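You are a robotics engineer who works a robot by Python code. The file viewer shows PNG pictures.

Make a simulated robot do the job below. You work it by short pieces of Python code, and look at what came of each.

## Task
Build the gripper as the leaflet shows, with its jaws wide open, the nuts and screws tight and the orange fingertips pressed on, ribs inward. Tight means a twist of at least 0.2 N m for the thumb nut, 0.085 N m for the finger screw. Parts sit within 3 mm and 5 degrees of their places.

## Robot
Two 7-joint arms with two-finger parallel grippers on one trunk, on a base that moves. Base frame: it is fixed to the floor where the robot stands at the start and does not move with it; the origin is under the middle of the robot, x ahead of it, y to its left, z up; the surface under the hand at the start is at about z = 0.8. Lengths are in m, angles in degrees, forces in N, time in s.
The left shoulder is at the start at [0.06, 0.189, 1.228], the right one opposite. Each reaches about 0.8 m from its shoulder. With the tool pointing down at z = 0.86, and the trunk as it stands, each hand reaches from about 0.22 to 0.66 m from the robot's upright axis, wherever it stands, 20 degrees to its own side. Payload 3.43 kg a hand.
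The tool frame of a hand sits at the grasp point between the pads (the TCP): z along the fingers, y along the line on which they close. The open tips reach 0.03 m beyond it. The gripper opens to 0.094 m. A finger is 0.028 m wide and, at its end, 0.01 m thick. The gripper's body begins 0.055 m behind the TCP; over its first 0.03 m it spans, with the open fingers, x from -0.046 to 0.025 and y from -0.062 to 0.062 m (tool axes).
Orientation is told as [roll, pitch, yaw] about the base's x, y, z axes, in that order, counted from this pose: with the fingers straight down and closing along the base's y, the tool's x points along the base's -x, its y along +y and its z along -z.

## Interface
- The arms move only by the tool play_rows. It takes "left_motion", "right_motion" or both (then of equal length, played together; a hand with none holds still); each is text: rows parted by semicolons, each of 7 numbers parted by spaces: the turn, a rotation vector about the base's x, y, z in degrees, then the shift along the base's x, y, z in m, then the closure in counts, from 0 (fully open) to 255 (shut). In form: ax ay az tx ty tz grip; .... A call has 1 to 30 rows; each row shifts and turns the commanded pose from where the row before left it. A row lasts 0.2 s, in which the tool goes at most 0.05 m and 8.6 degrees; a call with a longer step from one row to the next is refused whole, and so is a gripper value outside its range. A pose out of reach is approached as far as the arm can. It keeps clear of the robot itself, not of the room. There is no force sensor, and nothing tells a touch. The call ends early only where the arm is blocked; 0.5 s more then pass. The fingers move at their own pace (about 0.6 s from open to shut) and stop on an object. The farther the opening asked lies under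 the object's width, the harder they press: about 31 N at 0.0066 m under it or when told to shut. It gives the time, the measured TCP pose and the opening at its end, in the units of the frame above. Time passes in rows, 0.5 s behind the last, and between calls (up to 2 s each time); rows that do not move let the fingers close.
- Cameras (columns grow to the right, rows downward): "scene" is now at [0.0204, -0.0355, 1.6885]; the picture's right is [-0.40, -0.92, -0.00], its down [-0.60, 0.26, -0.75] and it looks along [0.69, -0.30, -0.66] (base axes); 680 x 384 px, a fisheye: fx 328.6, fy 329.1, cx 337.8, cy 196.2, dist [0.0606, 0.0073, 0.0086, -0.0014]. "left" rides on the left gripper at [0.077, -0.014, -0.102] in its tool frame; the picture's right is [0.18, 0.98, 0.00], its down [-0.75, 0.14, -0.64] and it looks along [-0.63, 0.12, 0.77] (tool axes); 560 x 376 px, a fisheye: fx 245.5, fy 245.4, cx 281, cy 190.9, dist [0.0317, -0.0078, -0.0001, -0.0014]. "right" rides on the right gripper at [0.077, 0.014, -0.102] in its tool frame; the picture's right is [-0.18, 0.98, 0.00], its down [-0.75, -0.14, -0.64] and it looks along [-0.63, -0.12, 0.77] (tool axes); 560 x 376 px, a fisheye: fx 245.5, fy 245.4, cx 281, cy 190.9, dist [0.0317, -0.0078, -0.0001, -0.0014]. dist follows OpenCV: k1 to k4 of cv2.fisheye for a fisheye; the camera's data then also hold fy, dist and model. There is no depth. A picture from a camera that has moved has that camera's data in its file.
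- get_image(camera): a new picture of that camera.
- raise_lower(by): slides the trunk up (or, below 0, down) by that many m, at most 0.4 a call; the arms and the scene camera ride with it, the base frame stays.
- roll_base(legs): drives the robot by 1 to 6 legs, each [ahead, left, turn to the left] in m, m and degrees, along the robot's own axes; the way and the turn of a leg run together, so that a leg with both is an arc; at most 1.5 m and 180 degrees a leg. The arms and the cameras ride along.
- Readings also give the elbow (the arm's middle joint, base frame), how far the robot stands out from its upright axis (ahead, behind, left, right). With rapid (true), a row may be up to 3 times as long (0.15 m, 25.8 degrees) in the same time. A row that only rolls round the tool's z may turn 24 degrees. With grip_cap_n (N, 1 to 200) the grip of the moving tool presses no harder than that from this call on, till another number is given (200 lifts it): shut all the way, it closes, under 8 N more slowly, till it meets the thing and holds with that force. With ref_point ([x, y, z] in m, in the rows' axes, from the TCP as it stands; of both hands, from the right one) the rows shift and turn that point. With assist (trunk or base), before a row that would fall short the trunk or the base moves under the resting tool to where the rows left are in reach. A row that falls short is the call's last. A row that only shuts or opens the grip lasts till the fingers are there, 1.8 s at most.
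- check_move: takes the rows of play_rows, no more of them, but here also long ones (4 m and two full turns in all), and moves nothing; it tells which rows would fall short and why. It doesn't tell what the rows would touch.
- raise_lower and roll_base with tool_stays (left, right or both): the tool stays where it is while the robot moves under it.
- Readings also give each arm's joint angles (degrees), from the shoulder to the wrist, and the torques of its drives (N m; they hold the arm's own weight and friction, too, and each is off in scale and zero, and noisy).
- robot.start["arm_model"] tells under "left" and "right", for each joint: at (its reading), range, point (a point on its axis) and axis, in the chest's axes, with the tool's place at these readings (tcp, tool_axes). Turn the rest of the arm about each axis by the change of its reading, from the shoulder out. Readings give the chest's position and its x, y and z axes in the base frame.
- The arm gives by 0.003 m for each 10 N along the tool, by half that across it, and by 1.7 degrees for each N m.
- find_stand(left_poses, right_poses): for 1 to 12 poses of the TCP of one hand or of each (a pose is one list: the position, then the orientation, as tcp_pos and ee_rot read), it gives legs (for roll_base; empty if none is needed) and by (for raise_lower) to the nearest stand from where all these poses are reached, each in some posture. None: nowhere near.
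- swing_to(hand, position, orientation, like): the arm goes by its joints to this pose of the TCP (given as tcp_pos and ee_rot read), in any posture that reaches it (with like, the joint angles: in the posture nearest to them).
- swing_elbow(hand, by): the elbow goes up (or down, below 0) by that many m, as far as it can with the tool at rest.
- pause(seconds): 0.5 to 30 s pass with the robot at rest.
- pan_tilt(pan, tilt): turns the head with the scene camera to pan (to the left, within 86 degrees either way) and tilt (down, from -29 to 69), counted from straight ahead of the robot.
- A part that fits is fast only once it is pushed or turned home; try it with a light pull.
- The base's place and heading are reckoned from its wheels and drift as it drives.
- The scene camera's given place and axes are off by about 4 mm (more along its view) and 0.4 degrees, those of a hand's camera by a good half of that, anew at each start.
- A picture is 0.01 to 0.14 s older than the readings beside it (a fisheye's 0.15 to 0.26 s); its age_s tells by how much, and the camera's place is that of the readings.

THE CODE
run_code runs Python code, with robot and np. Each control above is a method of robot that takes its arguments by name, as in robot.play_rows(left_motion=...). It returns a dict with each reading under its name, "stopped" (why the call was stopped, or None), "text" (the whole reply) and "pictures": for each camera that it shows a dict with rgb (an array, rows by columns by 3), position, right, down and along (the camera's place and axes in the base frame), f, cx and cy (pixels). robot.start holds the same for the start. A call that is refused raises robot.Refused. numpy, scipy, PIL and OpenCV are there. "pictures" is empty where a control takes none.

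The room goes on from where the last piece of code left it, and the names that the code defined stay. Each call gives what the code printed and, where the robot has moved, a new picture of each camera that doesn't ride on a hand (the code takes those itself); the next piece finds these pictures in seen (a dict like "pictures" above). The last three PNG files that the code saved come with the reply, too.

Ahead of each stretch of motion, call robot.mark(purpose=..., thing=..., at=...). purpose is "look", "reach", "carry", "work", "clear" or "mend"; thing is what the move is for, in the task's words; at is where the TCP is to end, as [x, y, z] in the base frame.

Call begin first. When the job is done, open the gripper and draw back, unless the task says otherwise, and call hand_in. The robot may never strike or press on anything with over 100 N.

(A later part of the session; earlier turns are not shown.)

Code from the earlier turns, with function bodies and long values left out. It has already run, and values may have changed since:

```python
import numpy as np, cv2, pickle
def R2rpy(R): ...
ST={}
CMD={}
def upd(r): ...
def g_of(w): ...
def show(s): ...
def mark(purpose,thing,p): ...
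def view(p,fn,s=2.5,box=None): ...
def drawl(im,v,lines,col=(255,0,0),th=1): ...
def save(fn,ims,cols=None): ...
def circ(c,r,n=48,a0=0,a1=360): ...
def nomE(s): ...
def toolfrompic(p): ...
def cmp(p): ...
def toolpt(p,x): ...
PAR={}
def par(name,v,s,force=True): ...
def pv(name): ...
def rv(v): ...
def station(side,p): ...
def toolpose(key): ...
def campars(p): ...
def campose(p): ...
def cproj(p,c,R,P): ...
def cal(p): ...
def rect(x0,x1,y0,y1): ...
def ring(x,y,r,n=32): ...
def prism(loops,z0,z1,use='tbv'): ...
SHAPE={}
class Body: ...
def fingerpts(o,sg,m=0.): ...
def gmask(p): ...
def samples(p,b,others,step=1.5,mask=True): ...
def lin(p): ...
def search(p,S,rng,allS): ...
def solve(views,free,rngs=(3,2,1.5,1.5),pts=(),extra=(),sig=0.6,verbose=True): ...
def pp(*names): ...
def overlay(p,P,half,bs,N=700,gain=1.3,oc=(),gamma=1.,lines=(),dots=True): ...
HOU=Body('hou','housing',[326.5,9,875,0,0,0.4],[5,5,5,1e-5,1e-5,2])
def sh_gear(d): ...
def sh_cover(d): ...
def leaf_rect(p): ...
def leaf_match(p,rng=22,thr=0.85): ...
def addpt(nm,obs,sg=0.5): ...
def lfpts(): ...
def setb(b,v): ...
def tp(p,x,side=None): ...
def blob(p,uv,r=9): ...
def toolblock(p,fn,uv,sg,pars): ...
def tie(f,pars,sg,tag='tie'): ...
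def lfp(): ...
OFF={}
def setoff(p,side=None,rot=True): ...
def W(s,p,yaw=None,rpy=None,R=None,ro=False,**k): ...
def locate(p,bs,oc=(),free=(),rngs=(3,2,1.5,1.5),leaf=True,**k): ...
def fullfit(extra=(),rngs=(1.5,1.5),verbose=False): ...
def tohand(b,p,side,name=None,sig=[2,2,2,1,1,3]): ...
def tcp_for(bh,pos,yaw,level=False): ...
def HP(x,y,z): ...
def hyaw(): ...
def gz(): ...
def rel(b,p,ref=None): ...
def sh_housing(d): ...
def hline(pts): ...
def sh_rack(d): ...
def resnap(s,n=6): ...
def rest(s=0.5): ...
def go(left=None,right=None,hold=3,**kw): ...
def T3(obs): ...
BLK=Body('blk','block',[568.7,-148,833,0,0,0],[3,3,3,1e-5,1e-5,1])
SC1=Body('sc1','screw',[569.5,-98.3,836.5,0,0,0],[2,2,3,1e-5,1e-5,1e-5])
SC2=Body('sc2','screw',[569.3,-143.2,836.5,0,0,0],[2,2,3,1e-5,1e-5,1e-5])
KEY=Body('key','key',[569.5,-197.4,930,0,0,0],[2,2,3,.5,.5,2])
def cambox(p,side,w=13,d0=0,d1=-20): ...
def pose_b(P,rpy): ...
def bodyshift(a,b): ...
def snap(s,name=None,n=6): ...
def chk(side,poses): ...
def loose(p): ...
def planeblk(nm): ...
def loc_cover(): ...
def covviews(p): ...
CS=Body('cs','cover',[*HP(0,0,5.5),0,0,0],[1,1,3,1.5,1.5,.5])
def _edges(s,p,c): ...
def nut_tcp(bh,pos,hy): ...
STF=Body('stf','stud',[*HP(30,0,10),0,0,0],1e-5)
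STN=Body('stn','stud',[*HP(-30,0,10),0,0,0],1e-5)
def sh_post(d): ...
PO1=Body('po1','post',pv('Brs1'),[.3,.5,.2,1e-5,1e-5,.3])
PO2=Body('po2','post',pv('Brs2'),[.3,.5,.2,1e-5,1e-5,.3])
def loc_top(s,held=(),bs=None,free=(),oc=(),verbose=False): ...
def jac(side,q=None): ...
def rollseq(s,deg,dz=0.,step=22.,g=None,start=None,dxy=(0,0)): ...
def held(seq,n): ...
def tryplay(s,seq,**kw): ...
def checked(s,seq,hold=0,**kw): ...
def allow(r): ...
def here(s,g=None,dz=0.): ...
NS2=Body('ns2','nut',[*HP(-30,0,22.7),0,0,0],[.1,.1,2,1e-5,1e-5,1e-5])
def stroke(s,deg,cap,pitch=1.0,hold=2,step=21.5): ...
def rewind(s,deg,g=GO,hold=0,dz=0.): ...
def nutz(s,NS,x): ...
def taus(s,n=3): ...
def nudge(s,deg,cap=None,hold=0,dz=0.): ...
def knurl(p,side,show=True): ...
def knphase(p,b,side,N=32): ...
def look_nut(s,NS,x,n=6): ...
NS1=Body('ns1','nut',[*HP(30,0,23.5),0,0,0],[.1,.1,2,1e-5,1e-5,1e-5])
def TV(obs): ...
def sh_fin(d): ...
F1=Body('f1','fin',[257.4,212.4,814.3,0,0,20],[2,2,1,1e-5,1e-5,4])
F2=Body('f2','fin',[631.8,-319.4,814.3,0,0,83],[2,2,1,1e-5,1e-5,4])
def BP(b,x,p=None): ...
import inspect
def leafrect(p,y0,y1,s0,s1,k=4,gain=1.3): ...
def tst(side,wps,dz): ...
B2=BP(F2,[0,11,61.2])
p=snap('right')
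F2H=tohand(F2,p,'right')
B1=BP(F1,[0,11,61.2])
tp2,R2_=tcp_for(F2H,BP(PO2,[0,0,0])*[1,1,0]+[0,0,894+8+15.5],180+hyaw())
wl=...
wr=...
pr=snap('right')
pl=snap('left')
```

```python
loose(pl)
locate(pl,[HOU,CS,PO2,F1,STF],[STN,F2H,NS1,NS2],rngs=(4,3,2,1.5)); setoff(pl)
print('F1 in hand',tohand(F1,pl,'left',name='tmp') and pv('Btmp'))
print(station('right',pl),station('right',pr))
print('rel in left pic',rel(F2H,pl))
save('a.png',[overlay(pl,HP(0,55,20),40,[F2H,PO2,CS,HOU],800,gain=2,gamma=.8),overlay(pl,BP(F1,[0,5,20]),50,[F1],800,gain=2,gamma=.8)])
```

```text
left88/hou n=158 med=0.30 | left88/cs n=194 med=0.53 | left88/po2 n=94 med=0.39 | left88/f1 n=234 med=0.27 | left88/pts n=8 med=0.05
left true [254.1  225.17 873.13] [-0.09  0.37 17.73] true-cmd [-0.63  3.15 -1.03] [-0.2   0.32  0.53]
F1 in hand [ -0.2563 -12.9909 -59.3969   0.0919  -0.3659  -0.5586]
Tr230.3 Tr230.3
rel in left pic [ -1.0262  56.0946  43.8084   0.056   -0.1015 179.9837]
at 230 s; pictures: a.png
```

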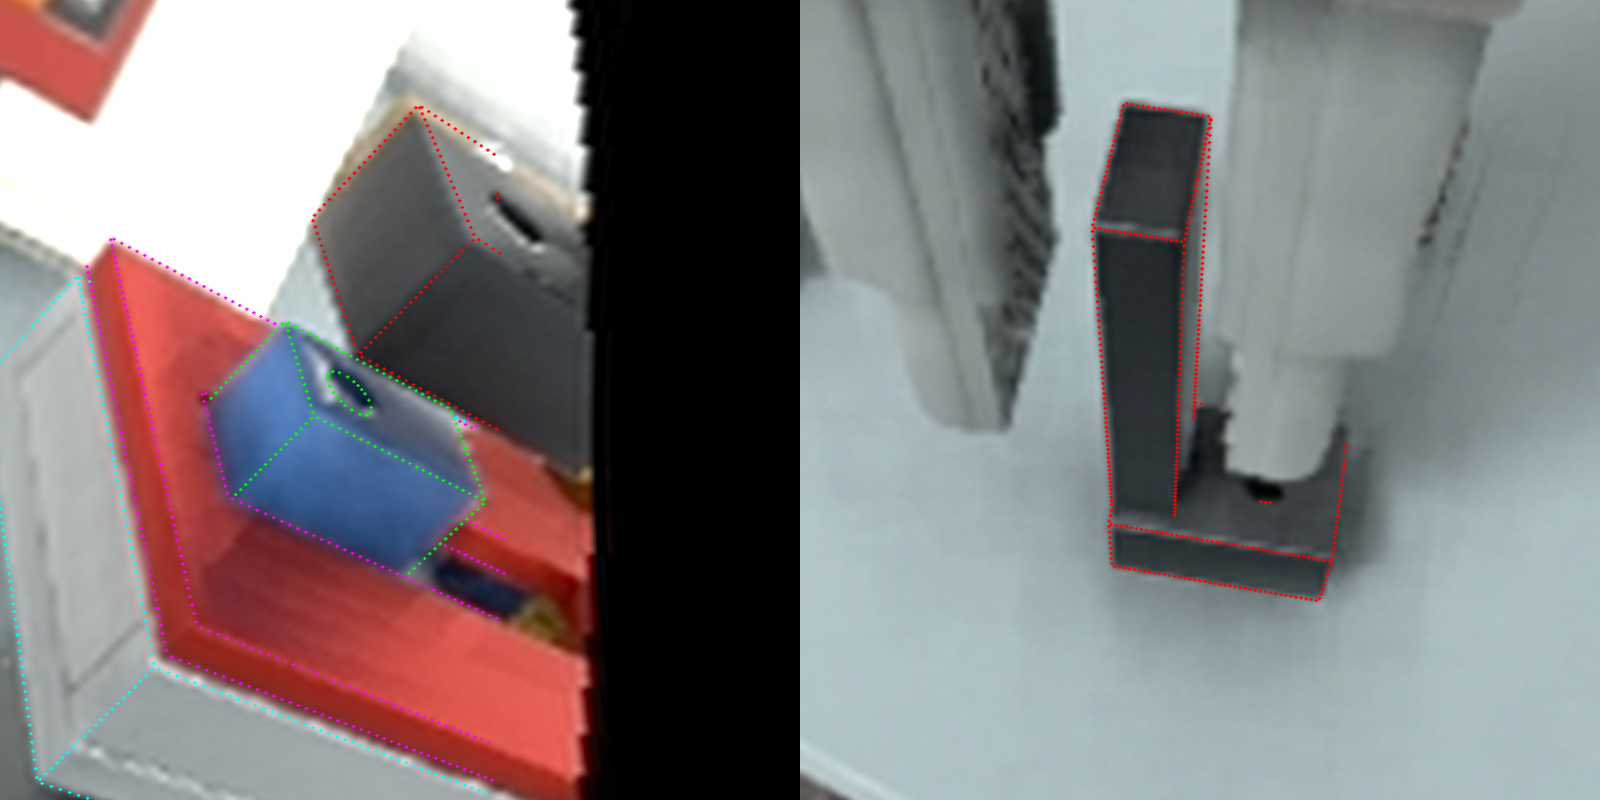

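```python
def shift(s,d_mm,n=2,g=None,dyaw=0.):
    w=dict(d=np.array(d_mm)/1000,n=n,R=rv([0,0,dyaw])@CMD[s]['R'])
    if g is not None: w['g']=g
    return w
e=rel(PO2,pr)-rel(F2H,pr)
dl=rv([0,0,17.7])@np.array([-0.25,-2.1,0])
mark('carry','black finger',(tp2-[0,0,7])/1000)
r=go(left=[shift('left',dl+[0,0,1.2],n=1,dyaw=-0.5),dict(n=1),dict(g=255,n=1)],right=[shift('right',[e[0],e[1],-8.3],n=3)],hold=4,grip_cap_n=22)
pr=snap('right'); pl=snap('left'); loose(pr); loose(pl)
locate(pr,[HOU,CS,PO1,PO2,NS1,NS2,F2H],[STF,STN],rngs=(3,2,1.5,1.2)); setoff(pr)
locate(pl,[HOU,CS,PO2,F1,STF],[STN,F2H,NS1,NS2],rngs=(4,3,2,1.5)); setoff(pl)
print(rel(F2H,pr),rel(PO2,pr)); F1H=tohand(F1,pl,'left'); print(pv('B'+F1H.name))
save('a.png',[overlay(pr,HP(0,55,20),35,[F2H,PO2,CS],700,gain=2,gamma=.8),overlay(pl,HP(0,55,20),35,[F2H,PO2,CS,HOU],700,gain=2,gamma=.8)])
```

```text
left: p=[0.2545 0.2212 0.8739] rpy=[ 0.2  0.3 17.3] open=0.0082 | meas-cmd mm=[-0.59  1.27 -1.46] deg=[0.1  0.35 0.6 ]
   q=[ 10.3  21.8  85.   87.3   0.7 -13.9   6. ] tau=[-0.57 -7.04 -5.12  0.64  0.08  0.06 -0.06] chest=[0.0323 0.0014 1.2817] t=231.7
right: p=[0.3299 0.0561 0.9703] rpy=[-0.2 -0.4 -0.1] open=0.0082 | meas-cmd mm=[-1.22  2.86 -1.96] deg=[-0.2 -0.4 -0.1]
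   q=[-45.7  50.    7.3 116.4  -5.    6.1  51.2] tau=[  0.   -11.6   -6.09  -1.86  -0.06   0.16   0.13] chest=[0.0323 0.0014 1.2817] t=231.7
right89/hou n=237 med=0.34 | right89/cs n=522 med=0.20 | right89/po1 n=81 med=0.34 | right89/po2 n=4 med=0.34 | right89/ns1 n=20 med=0.22 | right89/ns2 n=83 med=0.23 | right89/f2H n=84 med=0.28
right true [328.62  56.06 971.88] [-0.2  -0.44 -0.03] true-cmd [-2.51  2.85 -0.38] [-0.2  -0.44 -0.03]
left90/hou n=171 med=0.44 | left90/cs n=206 med=0.36 | left90/po2 n=25 med=0.31 | left90/f1 n=93 med=0.22 | left90/pts n=8 med=0.05
left true [253.73 222.64 876.22] [ 0.1   0.37 17.23] true-cmd [-1.4   2.69  0.86] [-0.01  0.39  0.53]
[ -0.1957  54.4932  34.8087   0.0234  -0.0719 179.947 ] [  -0.0824   55.1661   -0.3355    0.        0.     -179.8812]
[  0.9836 -10.8938 -62.4352  -0.1028  -0.3729  -0.057 ]
at 232 s; pictures: scene, a.png
```

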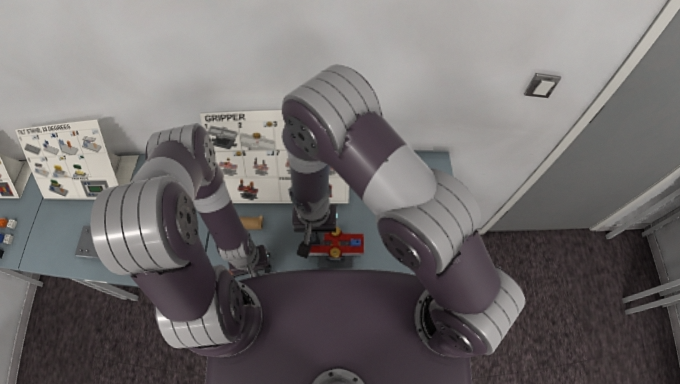

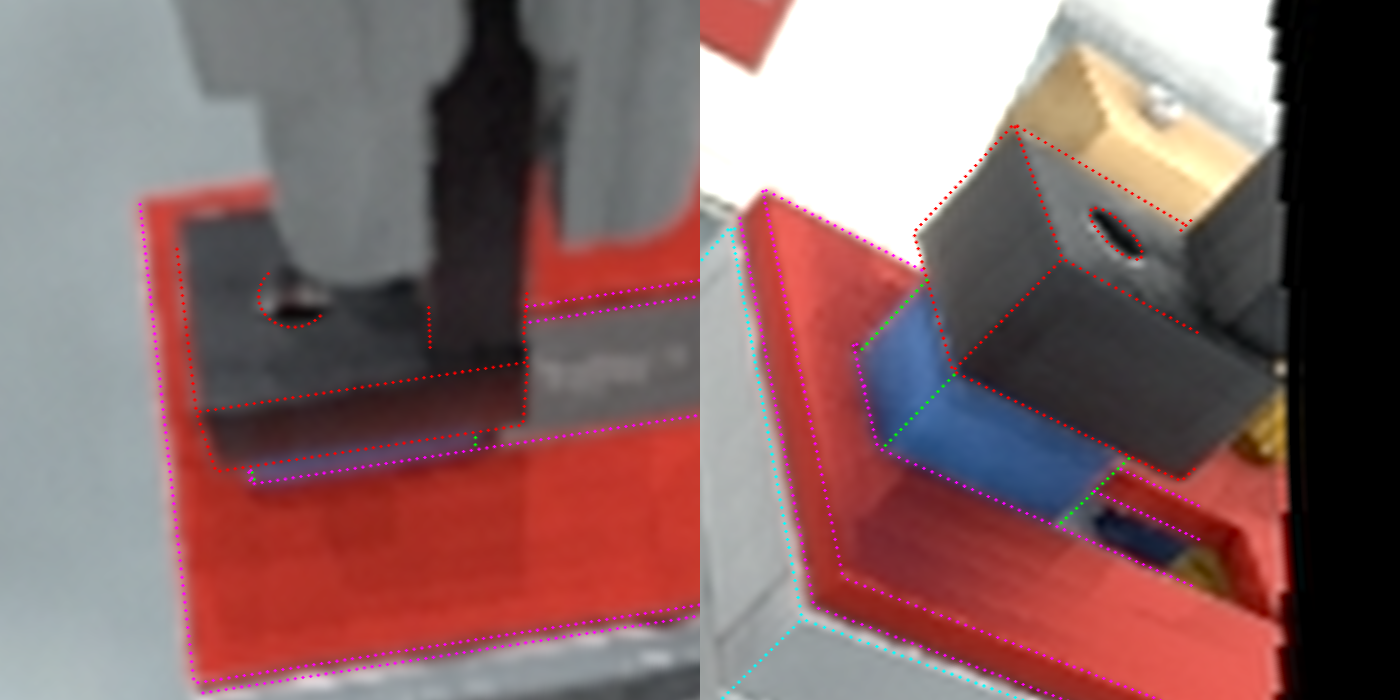

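```python
def meas(side,H,PO,bs,oc=(),other=None):
    p=snap(side); loose(p)
    locate(p,bs+[H],[STF,STN]+list(oc),rngs=(3,2,1.5,1.2),verbose=False); setoff(p)
    print(' held rel',np.round(rel(H,p),2),' target',np.round(rel(PO,p),2),'tau',ST[side]['tau']); return p
r=go(right=[shift('right',[0.1,0.55,-0.3],n=1),shift('right',[0,0,-4.2],n=2)],hold=3)
pr=meas('right',F2H,PO2,[HOU,CS,PO1,NS1,NS2])
pl=snap('left'); loose(pl); locate(pl,[HOU,CS,F1,STF],[STN,F2H,NS1,NS2,PO2],rngs=(3,2,1.5),verbose=False)
save('a.png',[overlay(pr,HP(0,55,20),35,[F2H,PO2,CS],700,gain=2,gamma=.8),overlay(pl,HP(0,55,20),35,[F2H,PO2,CS,HOU],700,gain=2,gamma=.8)])
```

```text
right: p=[0.3286 0.0568 0.9667] rpy=[-0.3 -0.4 -0.1] open=0.0082 | meas-cmd mm=[-2.67  3.02 -1.06] deg=[-0.3 -0.4 -0.1]
   q=[-45.8  50.6   7.5 115.8  -5.3   5.9  51.6] tau=[ -0.16 -12.01  -6.2   -1.82   0.     0.09   0.12] chest=[0.0322 0.0015 1.2818] t=233.0
right true [328.75  56.72 968.08] [-0.27 -0.44  0.01] true-cmd [-2.48  2.95  0.32] [-0.27 -0.44  0.  ]
 held rel [ -0.07  55.07  31.    -0.05  -0.07 179.98]  target [  -0.08   55.17   -0.34    0.      0.   -179.88] tau [ -0.16 -12.01  -6.2   -1.82   0.     0.09   0.12]
at 233 s; pictures: scene, a.png
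```

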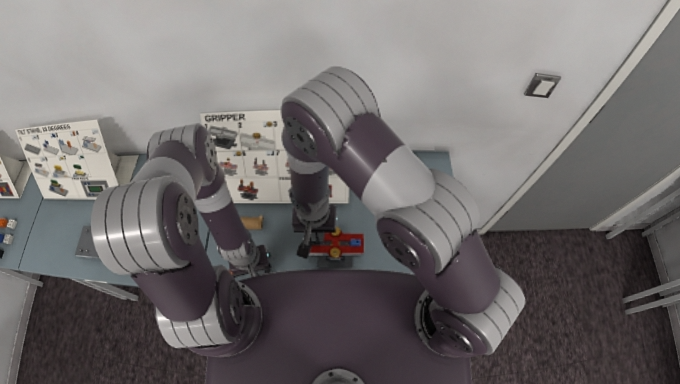

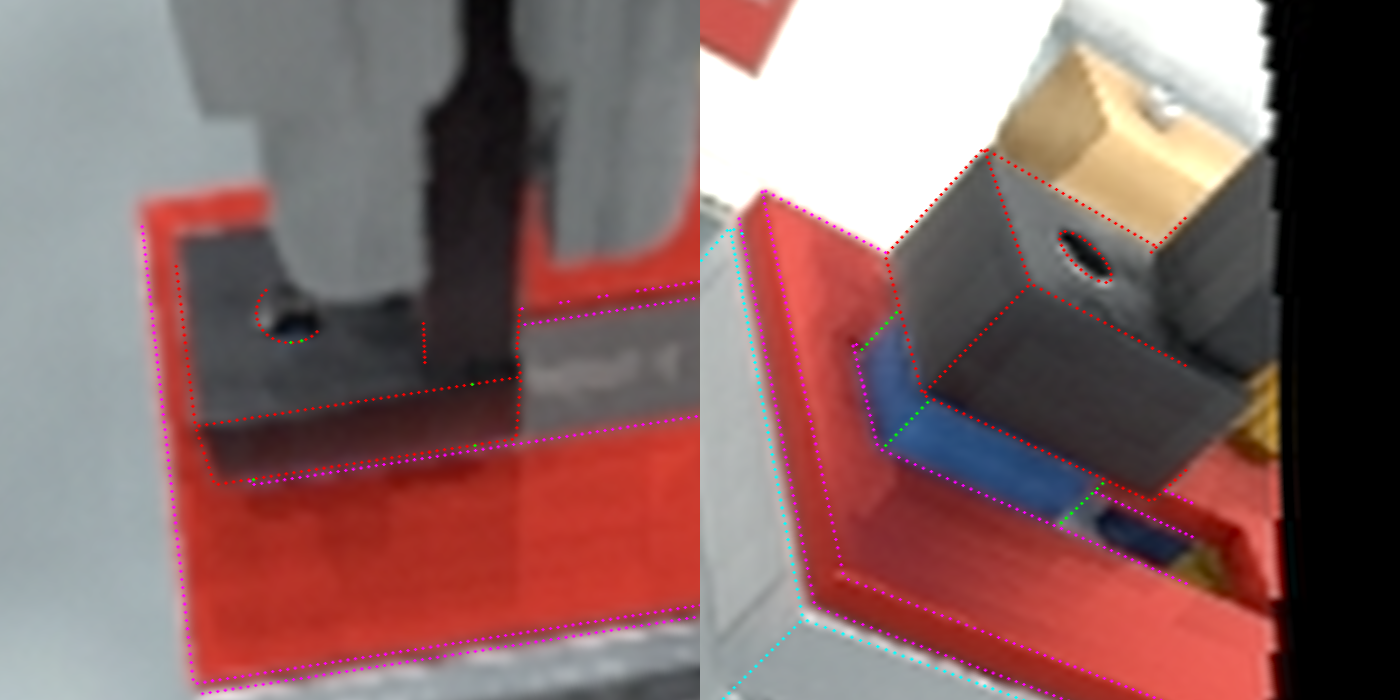

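```python
mark('work','black finger',(tp2-[0,0,19])/1000)
r=go(right=[shift('right',[0,0,-11.0],n=4)],hold=3)
pr=meas('right',F2H,PO2,[HOU,CS,PO1,NS1,NS2])
pl=snap('left'); loose(pl); locate(pl,[HOU,CS,F1,STF],[STN,F2H,NS1,NS2,PO2],rngs=(3,2,1.5),verbose=False)
save('a.png',[overlay(pr,HP(0,55,20),35,[F2H,CS],700,gain=2,gamma=.8),overlay(pl,HP(0,55,20),35,[F2H,CS,HOU],700,gain=2,gamma=.8)])
```

```text
right: p=[0.3295 0.0563 0.9606] rpy=[ 0.  -0.9 -0.2] open=0.0082 | meas-cmd mm=[-1.77  2.55  3.84] deg=[-0.  -0.9 -0.2]
   q=[-45.6  51.6   7.8 115.2  -4.9   4.9  51.1] tau=[-0.22 -7.4  -3.06 -1.    0.01  0.12  0.13] chest=[0.0313 0.0007 1.2825] t=234.5
right true [328.84  56.61 961.81] [ 0.05 -0.76 -0.01] true-cmd [-2.39  2.85  5.05] [ 0.05 -0.76 -0.01]
 held rel [  0.36  55.31  24.8    0.27  -0.39 179.97]  target [  -0.08   55.17   -0.34    0.      0.   -179.88] tau [-0.22 -7.4  -3.06 -1.    0.01  0.12  0.13]
at 235 s; pictures: scene, a.png
```

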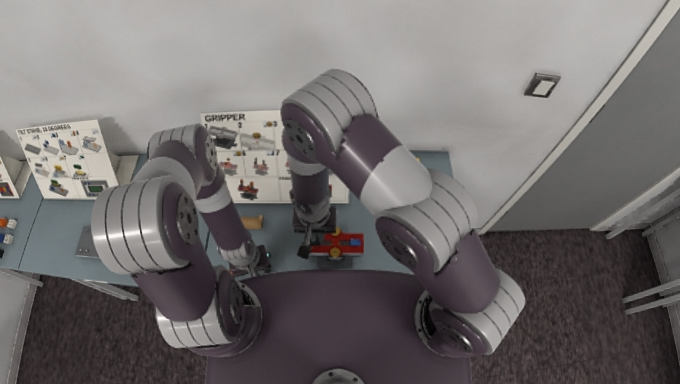

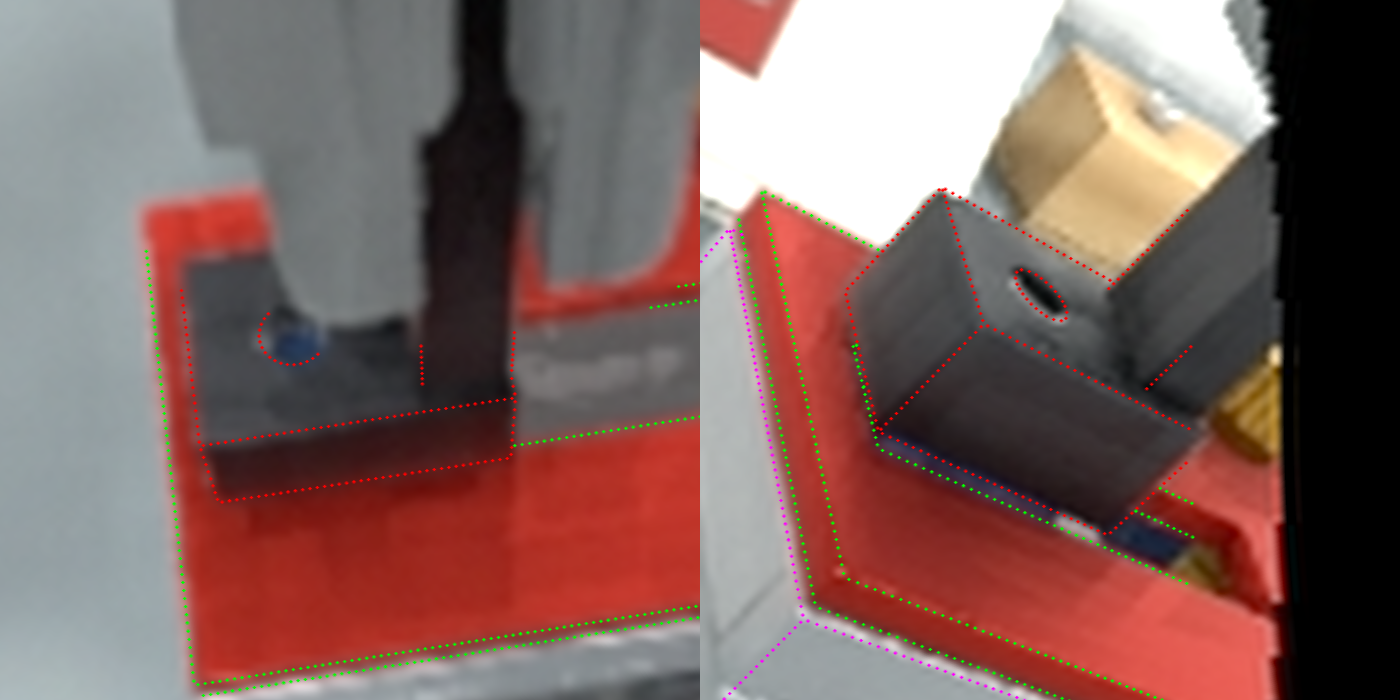

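```python
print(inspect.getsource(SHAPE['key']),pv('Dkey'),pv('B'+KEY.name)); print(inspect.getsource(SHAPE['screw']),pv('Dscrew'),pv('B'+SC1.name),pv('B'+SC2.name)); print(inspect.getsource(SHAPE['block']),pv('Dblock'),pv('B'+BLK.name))
FS2=Body('fs2','fin',[*HP(-0.05,55.2,24.8),0,0,180+hyaw()],[.5,1,.6,.3,.3,.7])
tp1,R1_=tcp_for(F1H,BP(PO1,[0,0,0])*[1,1,0]+[0,0,894+5+15.5],hyaw()); print(tp1,R2rpy(R1_))
K0=BP(KEY,[0,0,0]); print(K0)
p0=CMD['right']['p']*1000+OFF['right'][0]
wr=[dict(d=[0,0,0.004],g=g_of(0.026),n=1),dict(n=1),dict(d=[0,0,0.045],n=2),dict(d=[0.06,-0.05,0.012],rpy=[0,0,15],n=3),W('right',(540,-170,1000),78,n=8,g=g_of(0.034)),W('right',(K0[0],K0[1],968),90,n=3)]
wl=[dict(n=3),W('left',(258,219,905),15,n=2),W('left',(285,195,950),10,n=2),W('left',(338,150,985),4,n=3),W('left',(375,65,997),0,n=3),W('left',(365,-8,997),0,n=3),W('left',tp1+[2,1,10],0,n=3),W('left',tp1,0,n=2)]
c=go(left=wl,right=wr,check=True)
```

```text
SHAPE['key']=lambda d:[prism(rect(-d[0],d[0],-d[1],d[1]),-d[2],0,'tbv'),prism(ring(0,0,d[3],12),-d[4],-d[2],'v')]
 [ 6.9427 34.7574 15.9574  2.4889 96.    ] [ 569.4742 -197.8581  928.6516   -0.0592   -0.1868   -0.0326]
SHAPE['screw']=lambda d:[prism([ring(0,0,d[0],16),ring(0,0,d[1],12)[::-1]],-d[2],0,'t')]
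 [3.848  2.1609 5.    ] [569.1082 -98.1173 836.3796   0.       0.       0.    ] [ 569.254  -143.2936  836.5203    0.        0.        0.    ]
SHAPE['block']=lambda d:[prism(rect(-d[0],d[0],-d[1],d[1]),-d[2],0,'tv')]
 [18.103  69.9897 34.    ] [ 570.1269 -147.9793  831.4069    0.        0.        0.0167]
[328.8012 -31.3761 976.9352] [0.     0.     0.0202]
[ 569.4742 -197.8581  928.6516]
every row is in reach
at 235 s; pictures: scene
```

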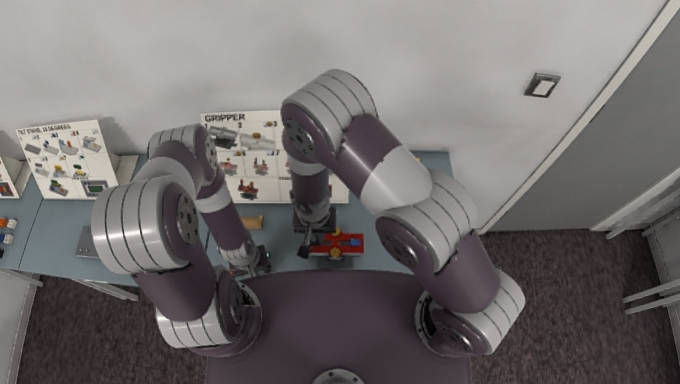

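```python
OFF['right']=(np.array([-1.2,2.0,-1.0]),OFF['right'][1])
wr=[dict(d=[0,0,0.004],n=1),dict(g=g_of(0.026),n=1),dict(d=[0,0,0.047],n=2),dict(d=[0.06,-0.05,0.012],rpy=[0,0,15],n=3),W('right',(540,-170,1000),76,n=8,g=g_of(0.034)),W('right',(K0[0],K0[1],968),90,n=3)]
wl[0]=dict(n=2)
mark('carry','black finger',tp1/1000)
r=go(left=wl,right=wr,hold=3)
pr=snap('right'); pl=snap('left')
view(pr,'b.png'); view(pl,'c.png')
loose(pl)
PAR['B'+F1H.name]['s'][:]=[.7,.15,.3,.15,.4,.2]; PAR['B'+F1H.name]['m'][:]=pv('B'+F1H.name)
locate(pl,[HOU,CS,PO1,FS2,NS1,NS2,F1H],[STF,STN],free=['B'+F1H.name,'Bfs2'],rngs=(3,2,1.5,1.2)); setoff(pl)
print(pv('B'+F1H.name),rel(F1H,pl),rel(PO1,pl),rel(FS2,pl))
save('a.png',[overlay(pl,HP(0,-55,20),40,[F1H,PO1,CS,HOU],800,gain=2,gamma=.8),overlay(pl,HP(0,55,40),50,[FS2],800,gain=2,gamma=.8)])
```

```text
left: p=[ 0.331  -0.0324  0.974 ] rpy=[-0.2  0.4  0.7] open=0.0081 | meas-cmd mm=[ 0.77  1.67 -2.08] deg=[-0.2  0.4  0.7]
   q=[-42.9  26.2  47.6  93.5   0.9  12.7  42.4] tau=[ -0.19 -11.56  -8.4   -1.6    0.12   0.1   -0.06] chest=[ 0.0344 -0.0016  1.2837] t=240.2
right: p=[ 0.5699 -0.1993  0.9675] rpy=[-0.1 -0.2 90.2] open=0.0342 | meas-cmd mm=[-0.77  0.6  -1.5 ] deg=[ 0.2 -0.1  0.2]
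   q=[  1.5  64.4   1.8  81.7   0.3  31.9 -91.6] tau=[ -0.02 -14.96  -8.46  -3.77   0.04   0.09   0.08] chest=[ 0.0344 -0.0016  1.2837] t=240.2
left96/hou n=222 med=0.34 | left96/cs n=462 med=0.17 | left96/po1 n=6 med=0.10 | left96/fs2 n=194 med=0.16 | left96/ns1 n=18 med=0.27 | left96/ns2 n=81 med=0.20 | left96/f1H n=90 med=0.20
left true [329.55 -32.8  975.29] [-0.09  0.32  0.7 ] true-cmd [-0.65  1.27 -0.79] [-0.09  0.32  0.7 ]
[  1.0154 -11.0459 -62.3409  -0.1136  -0.3762  -0.0276] [  0.4435 -56.1196  37.1739  -0.2037  -0.059    0.7111] [ -0.1195 -54.4555  -0.2903   0.       0.      -0.2675] [   0.2704   54.8929   24.7753   -0.0946    0.0906 -179.8699]
at 240 s; pictures: scene, b.png, c.png, a.png
```

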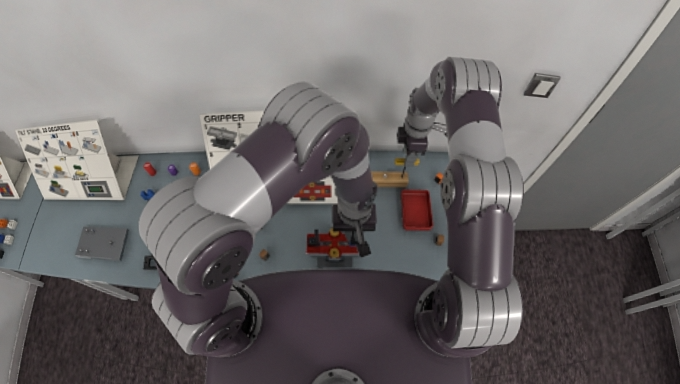

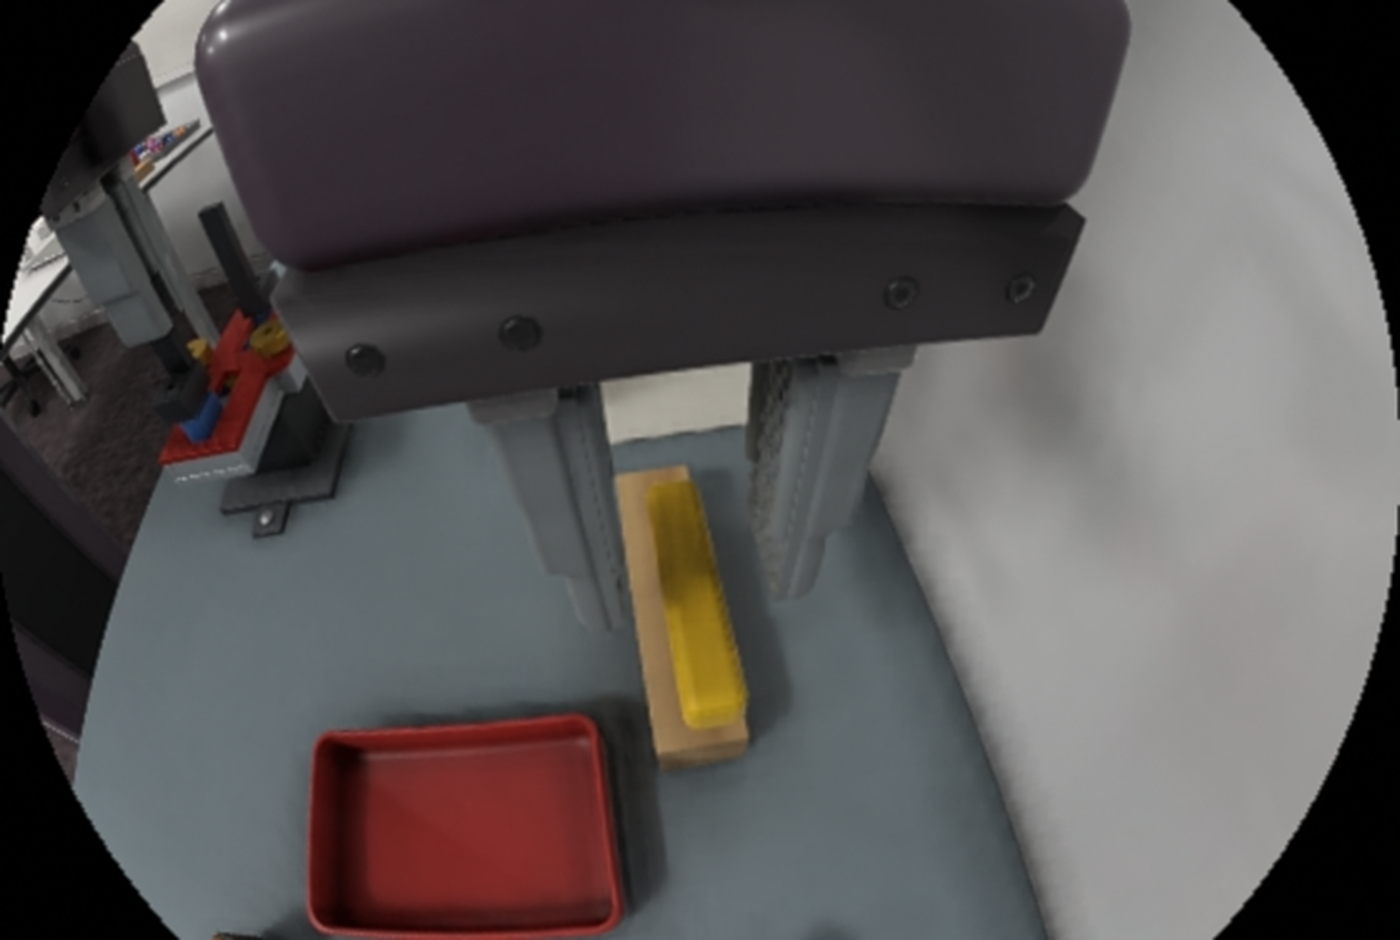

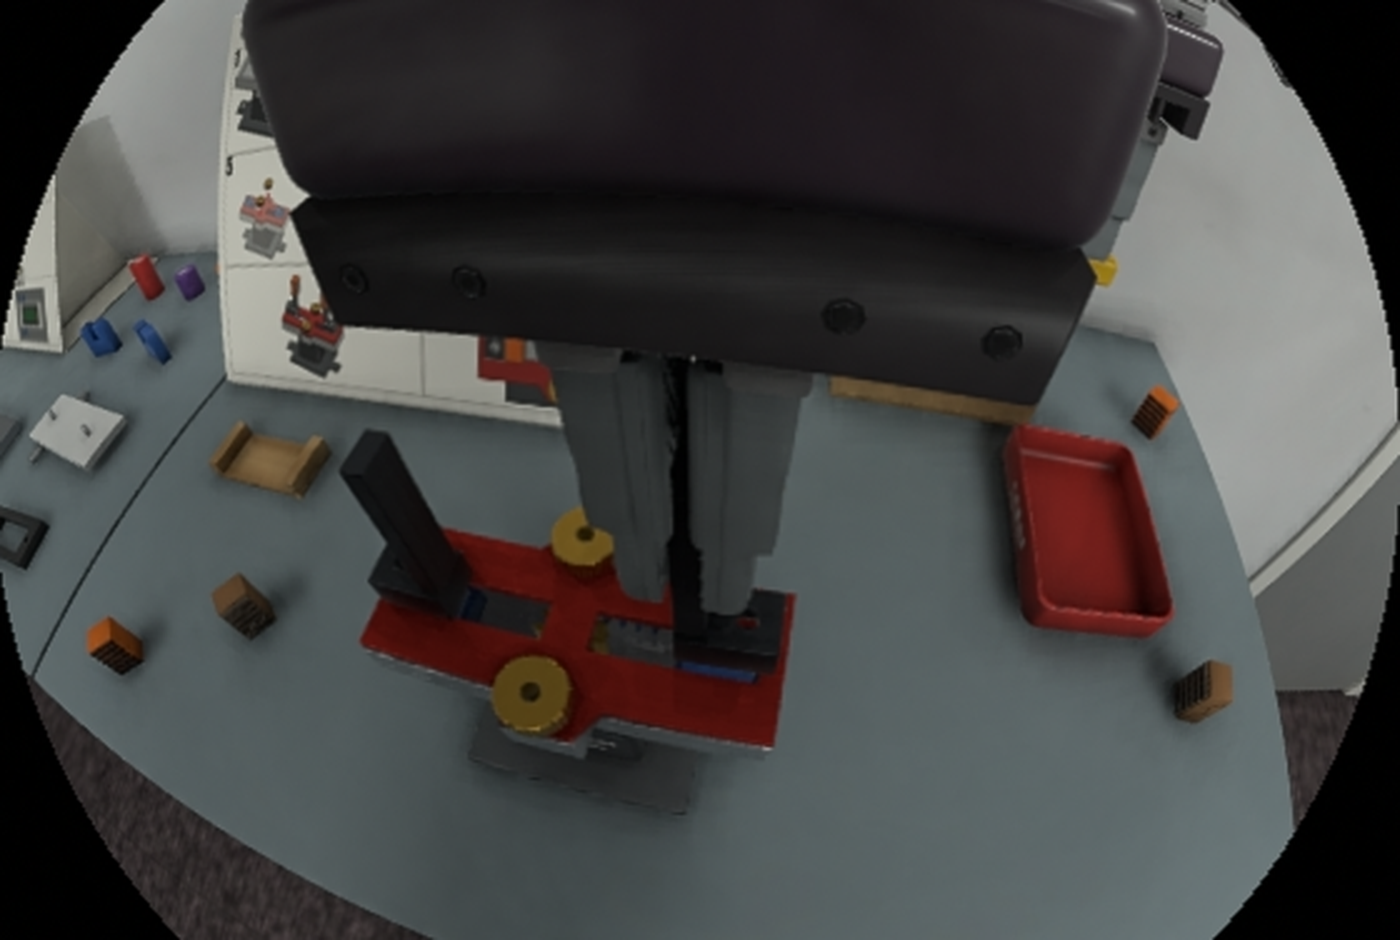

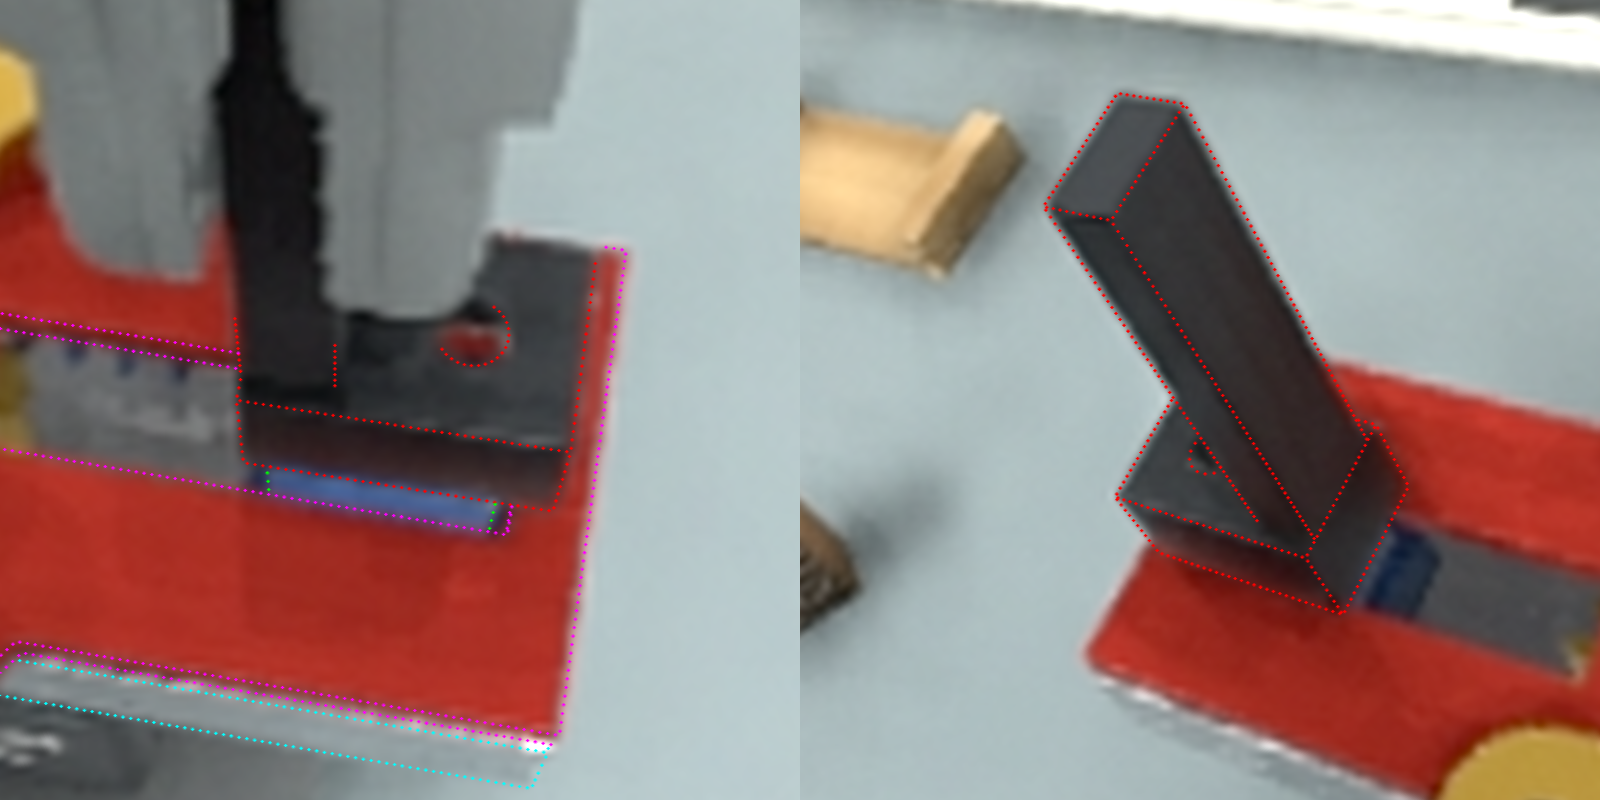

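```python
loose(pr)
locate(pr,[BLK,KEY,HOU,CS,STF],[STN],rngs=(3,2,1.5,1.2)); setoff(pr)
print('key in hand',tohand(KEY,pr,'right',name='tmp') and pv('Btmp'))
imk=overlay(pr,K0+[0,0,-20],70,[KEY,BLK],800,gain=1.5)
pKhover=pr
e=rel(PO1,pl)-rel(F1H,pl)
mark('carry','black finger',(tp1-[0,0,3])/1000)
r=go(left=[shift('left',[e[0]+.15,e[1],-2.2],n=2,dyaw=-0.8)],right=[W('right',(K0[0],K0[1],915),90,n=4,g=g_of(0.028),ro=True)],hold=3)
pl=meas('left',F1H,PO1,[HOU,CS,FS2,NS1,NS2,PO1])
pr=snap('right'); loose(pr); locate(pr,[BLK,KEY],[STN],rngs=(3,2,1.5,1.2)); setoff(pr)
print('key in hand',tohand(KEY,pr,'right',name='tmp') and pv('Btmp'))
save('a.png',[imk,overlay(pr,K0+[0,0,-40],70,[KEY,BLK],800,gain=1.5)]); view(pr,'b.png')
```

```text
right95/blk n=94 med=0.23 | right95/key n=189 med=0.53 | right95/hou n=120 med=0.23 | right95/cs n=250 med=0.22 | right95/stf n=6 med=0.67
right true [ 569.58 -198.93  968.42] [-0.06 -0.11 90.21] true-cmd [-1.1   0.93 -0.58] [ 0.11 -0.06  0.21]
key in hand [  0.9905   0.1399 -39.7736  -0.13     0.1734 -90.2437]
left: p=[ 0.3277 -0.0315  0.9728] rpy=[ 0.   0.4 -0.1] open=0.0081 | meas-cmd mm=[-2.05  0.94 -1.08] deg=[0.  0.4 0.7]
   q=[-42.9  26.4  47.8  93.5   0.9  12.5  41.5] tau=[ -0.39 -10.97  -8.59  -1.77   0.07   0.1   -0.08] chest=[ 0.0342 -0.0017  1.2837] t=241.6
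right: p=[ 0.5681 -0.197   0.9137] rpy=[-0.3 -0.3 89.7] open=0.0283 | meas-cmd mm=[-2.46  1.76 -1.88] deg=[ 0.41 -0.36 -0.09]
   q=[  1.4  72.    3.   76.1   0.6  28.4 -91.2] tau=[ -0.19 -15.25  -8.44  -3.67   0.     0.12   0.1 ] chest=[ 0.0342 -0.0017  1.2837] t=241.6
left true [328.67 -30.88 973.67] [ 0.04  0.42 -0.11] true-cmd [-1.12  1.52 -0.2 ] [0.05 0.42 0.69]
 held rel [ -0.7  -54.07  35.54  -0.07   0.04  -0.1 ]  target [ -0.12 -54.46  -0.29   0.     0.    -0.27] tau [ -0.39 -10.97  -8.59  -1.77   0.07   0.1   -0.08]
right98/blk n=76 med=0.19 | right98/key n=165 med=0.75
right true [ 569.18 -197.66  914.28] [-0.28 -0.18 89.9 ] true-cmd [-1.39  1.13 -1.29] [ 0.29 -0.33  0.11]
key in hand [ -0.1491  -0.3675  14.368    0.0891   0.2369 -89.9338]
at 242 s; pictures: scene, a.png, b.png
```

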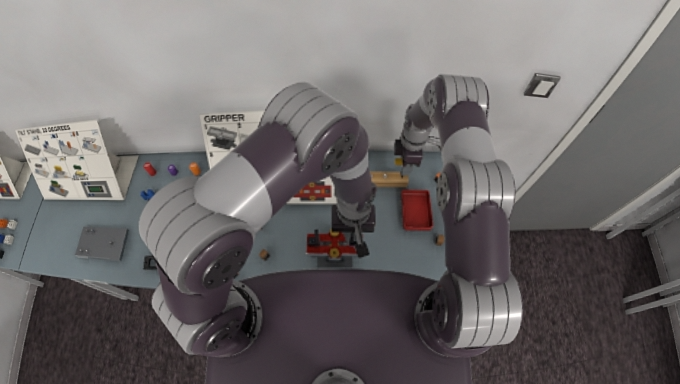

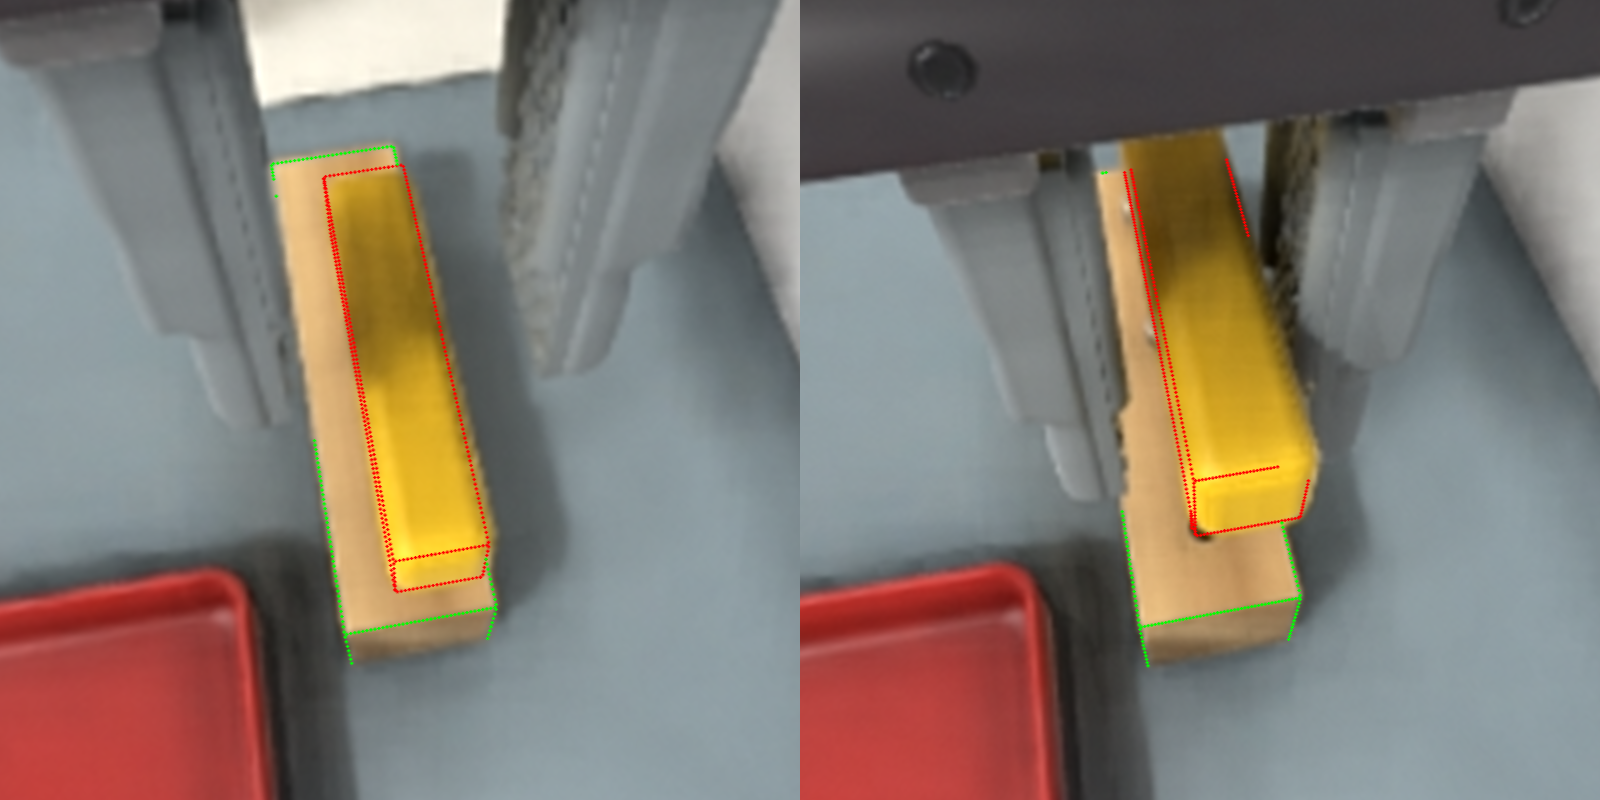

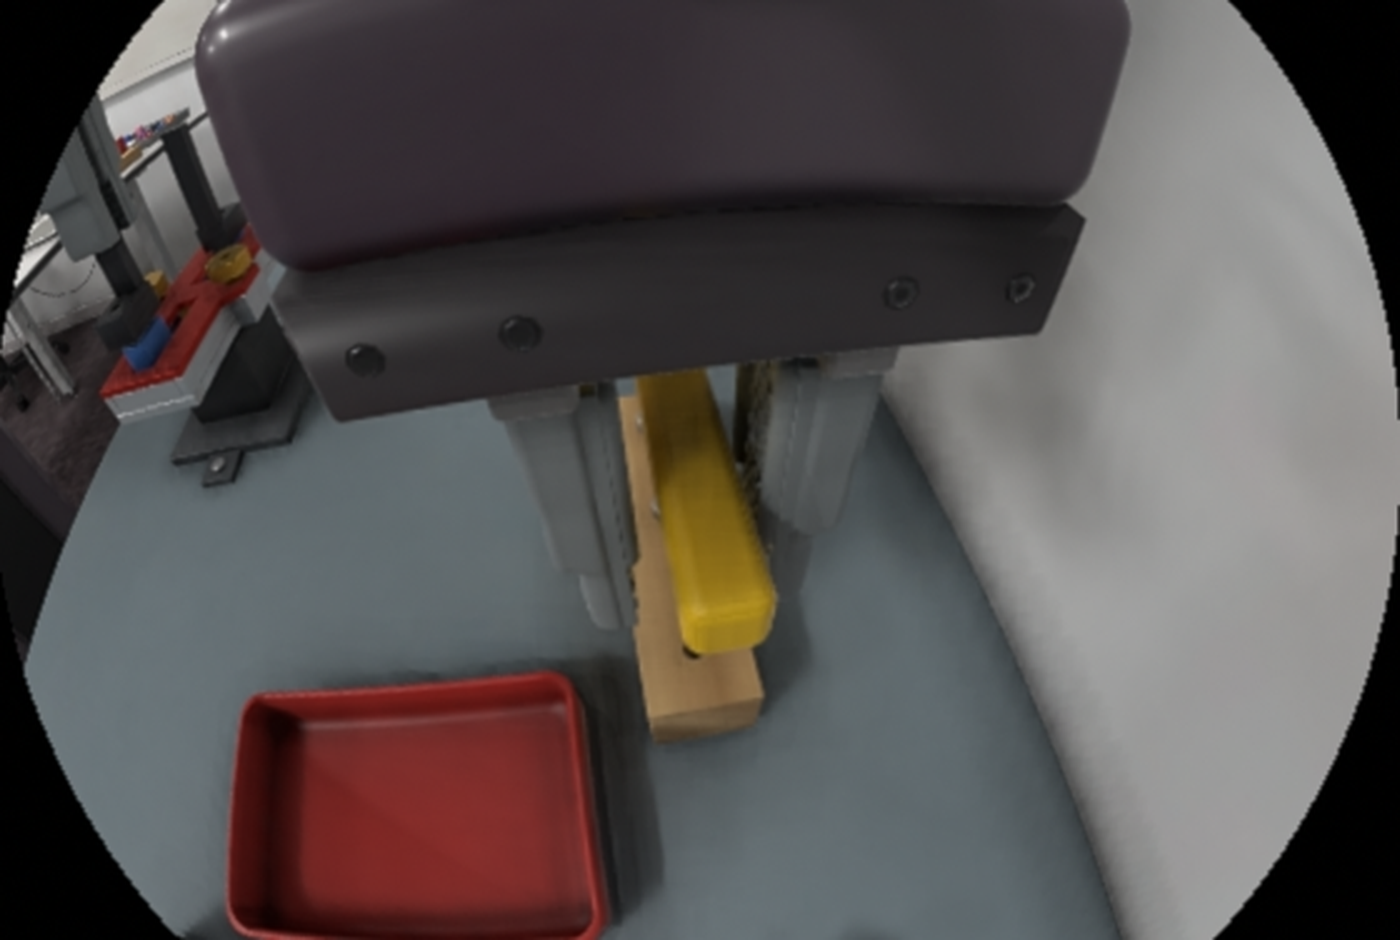

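```python
mark('work','black finger',(tp1-[0,0,9])/1000)
r=go(left=[shift('left',[0.5,-0.35,-0.6],n=1),shift('left',[0,0,-4.8],n=2)],right=[dict(g=255,n=1)],hold=3,grip_cap_n=200)
pl=meas('left',F1H,PO1,[HOU,CS,FS2,NS1,NS2])
pr=snap('right'); loose(pr); locate(pr,[BLK,KEY],[STN],rngs=(3,2,1.5,1.2)); setoff(pr)
print('key in hand',tohand(KEY,pr,'right',name='tmp') and pv('Btmp'))
save('a.png',[overlay(pl,HP(0,-55,20),35,[F1H,CS],800,gain=2,gamma=.8),overlay(pr,K0+[0,0,-60],45,[KEY,BLK],800,gain=1.5)])
```

```text
left: p=[ 0.3311 -0.0311  0.9666] rpy=[ 0.   0.4 -0.1] open=0.0081 | meas-cmd mm=[ 0.83  1.65 -1.88] deg=[0.  0.4 0.7]
   q=[-42.8  27.5  48.   92.7   1.   12.   41.3] tau=[ -0.42 -11.29  -8.48  -1.62   0.07   0.1   -0.03] chest=[ 0.0344 -0.0017  1.2837] t=243.2
right: p=[ 0.5682 -0.1967  0.9136] rpy=[-0.1 -0.5 89.7] open=0.0198 | meas-cmd mm=[-2.35  2.05 -1.98] deg=[ 0.61 -0.16 -0.09]
   q=[  1.4  72.1   3.   76.    0.7  28.5 -91.2] tau=[ -0.14 -15.21  -8.4   -3.7    0.     0.11   0.11] chest=[ 0.0344 -0.0017  1.2837] t=243.2
left true [329.56 -30.88 968.04] [ 0.04  0.41 -0.15] true-cmd [-0.73  1.87 -0.43] [0.04 0.41 0.65]
 held rel [  0.19 -54.07  29.91  -0.07   0.04  -0.14]  target [ -0.12 -54.46  -0.29   0.     0.    -0.27] tau [ -0.42 -11.29  -8.48  -1.62   0.07   0.1   -0.03]
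right100/blk n=74 med=0.24 | right100/key n=95 med=0.57
right true [ 569.29 -197.74  915.28] [-0.16 -0.28 89.7 ] true-cmd [-1.28  1.05 -0.29] [ 0.4  -0.22 -0.09]
key in hand [ -0.0553  -0.225   13.368   -0.0286   0.3431 -89.7293]
at 243 s; pictures: scene, a.png
```

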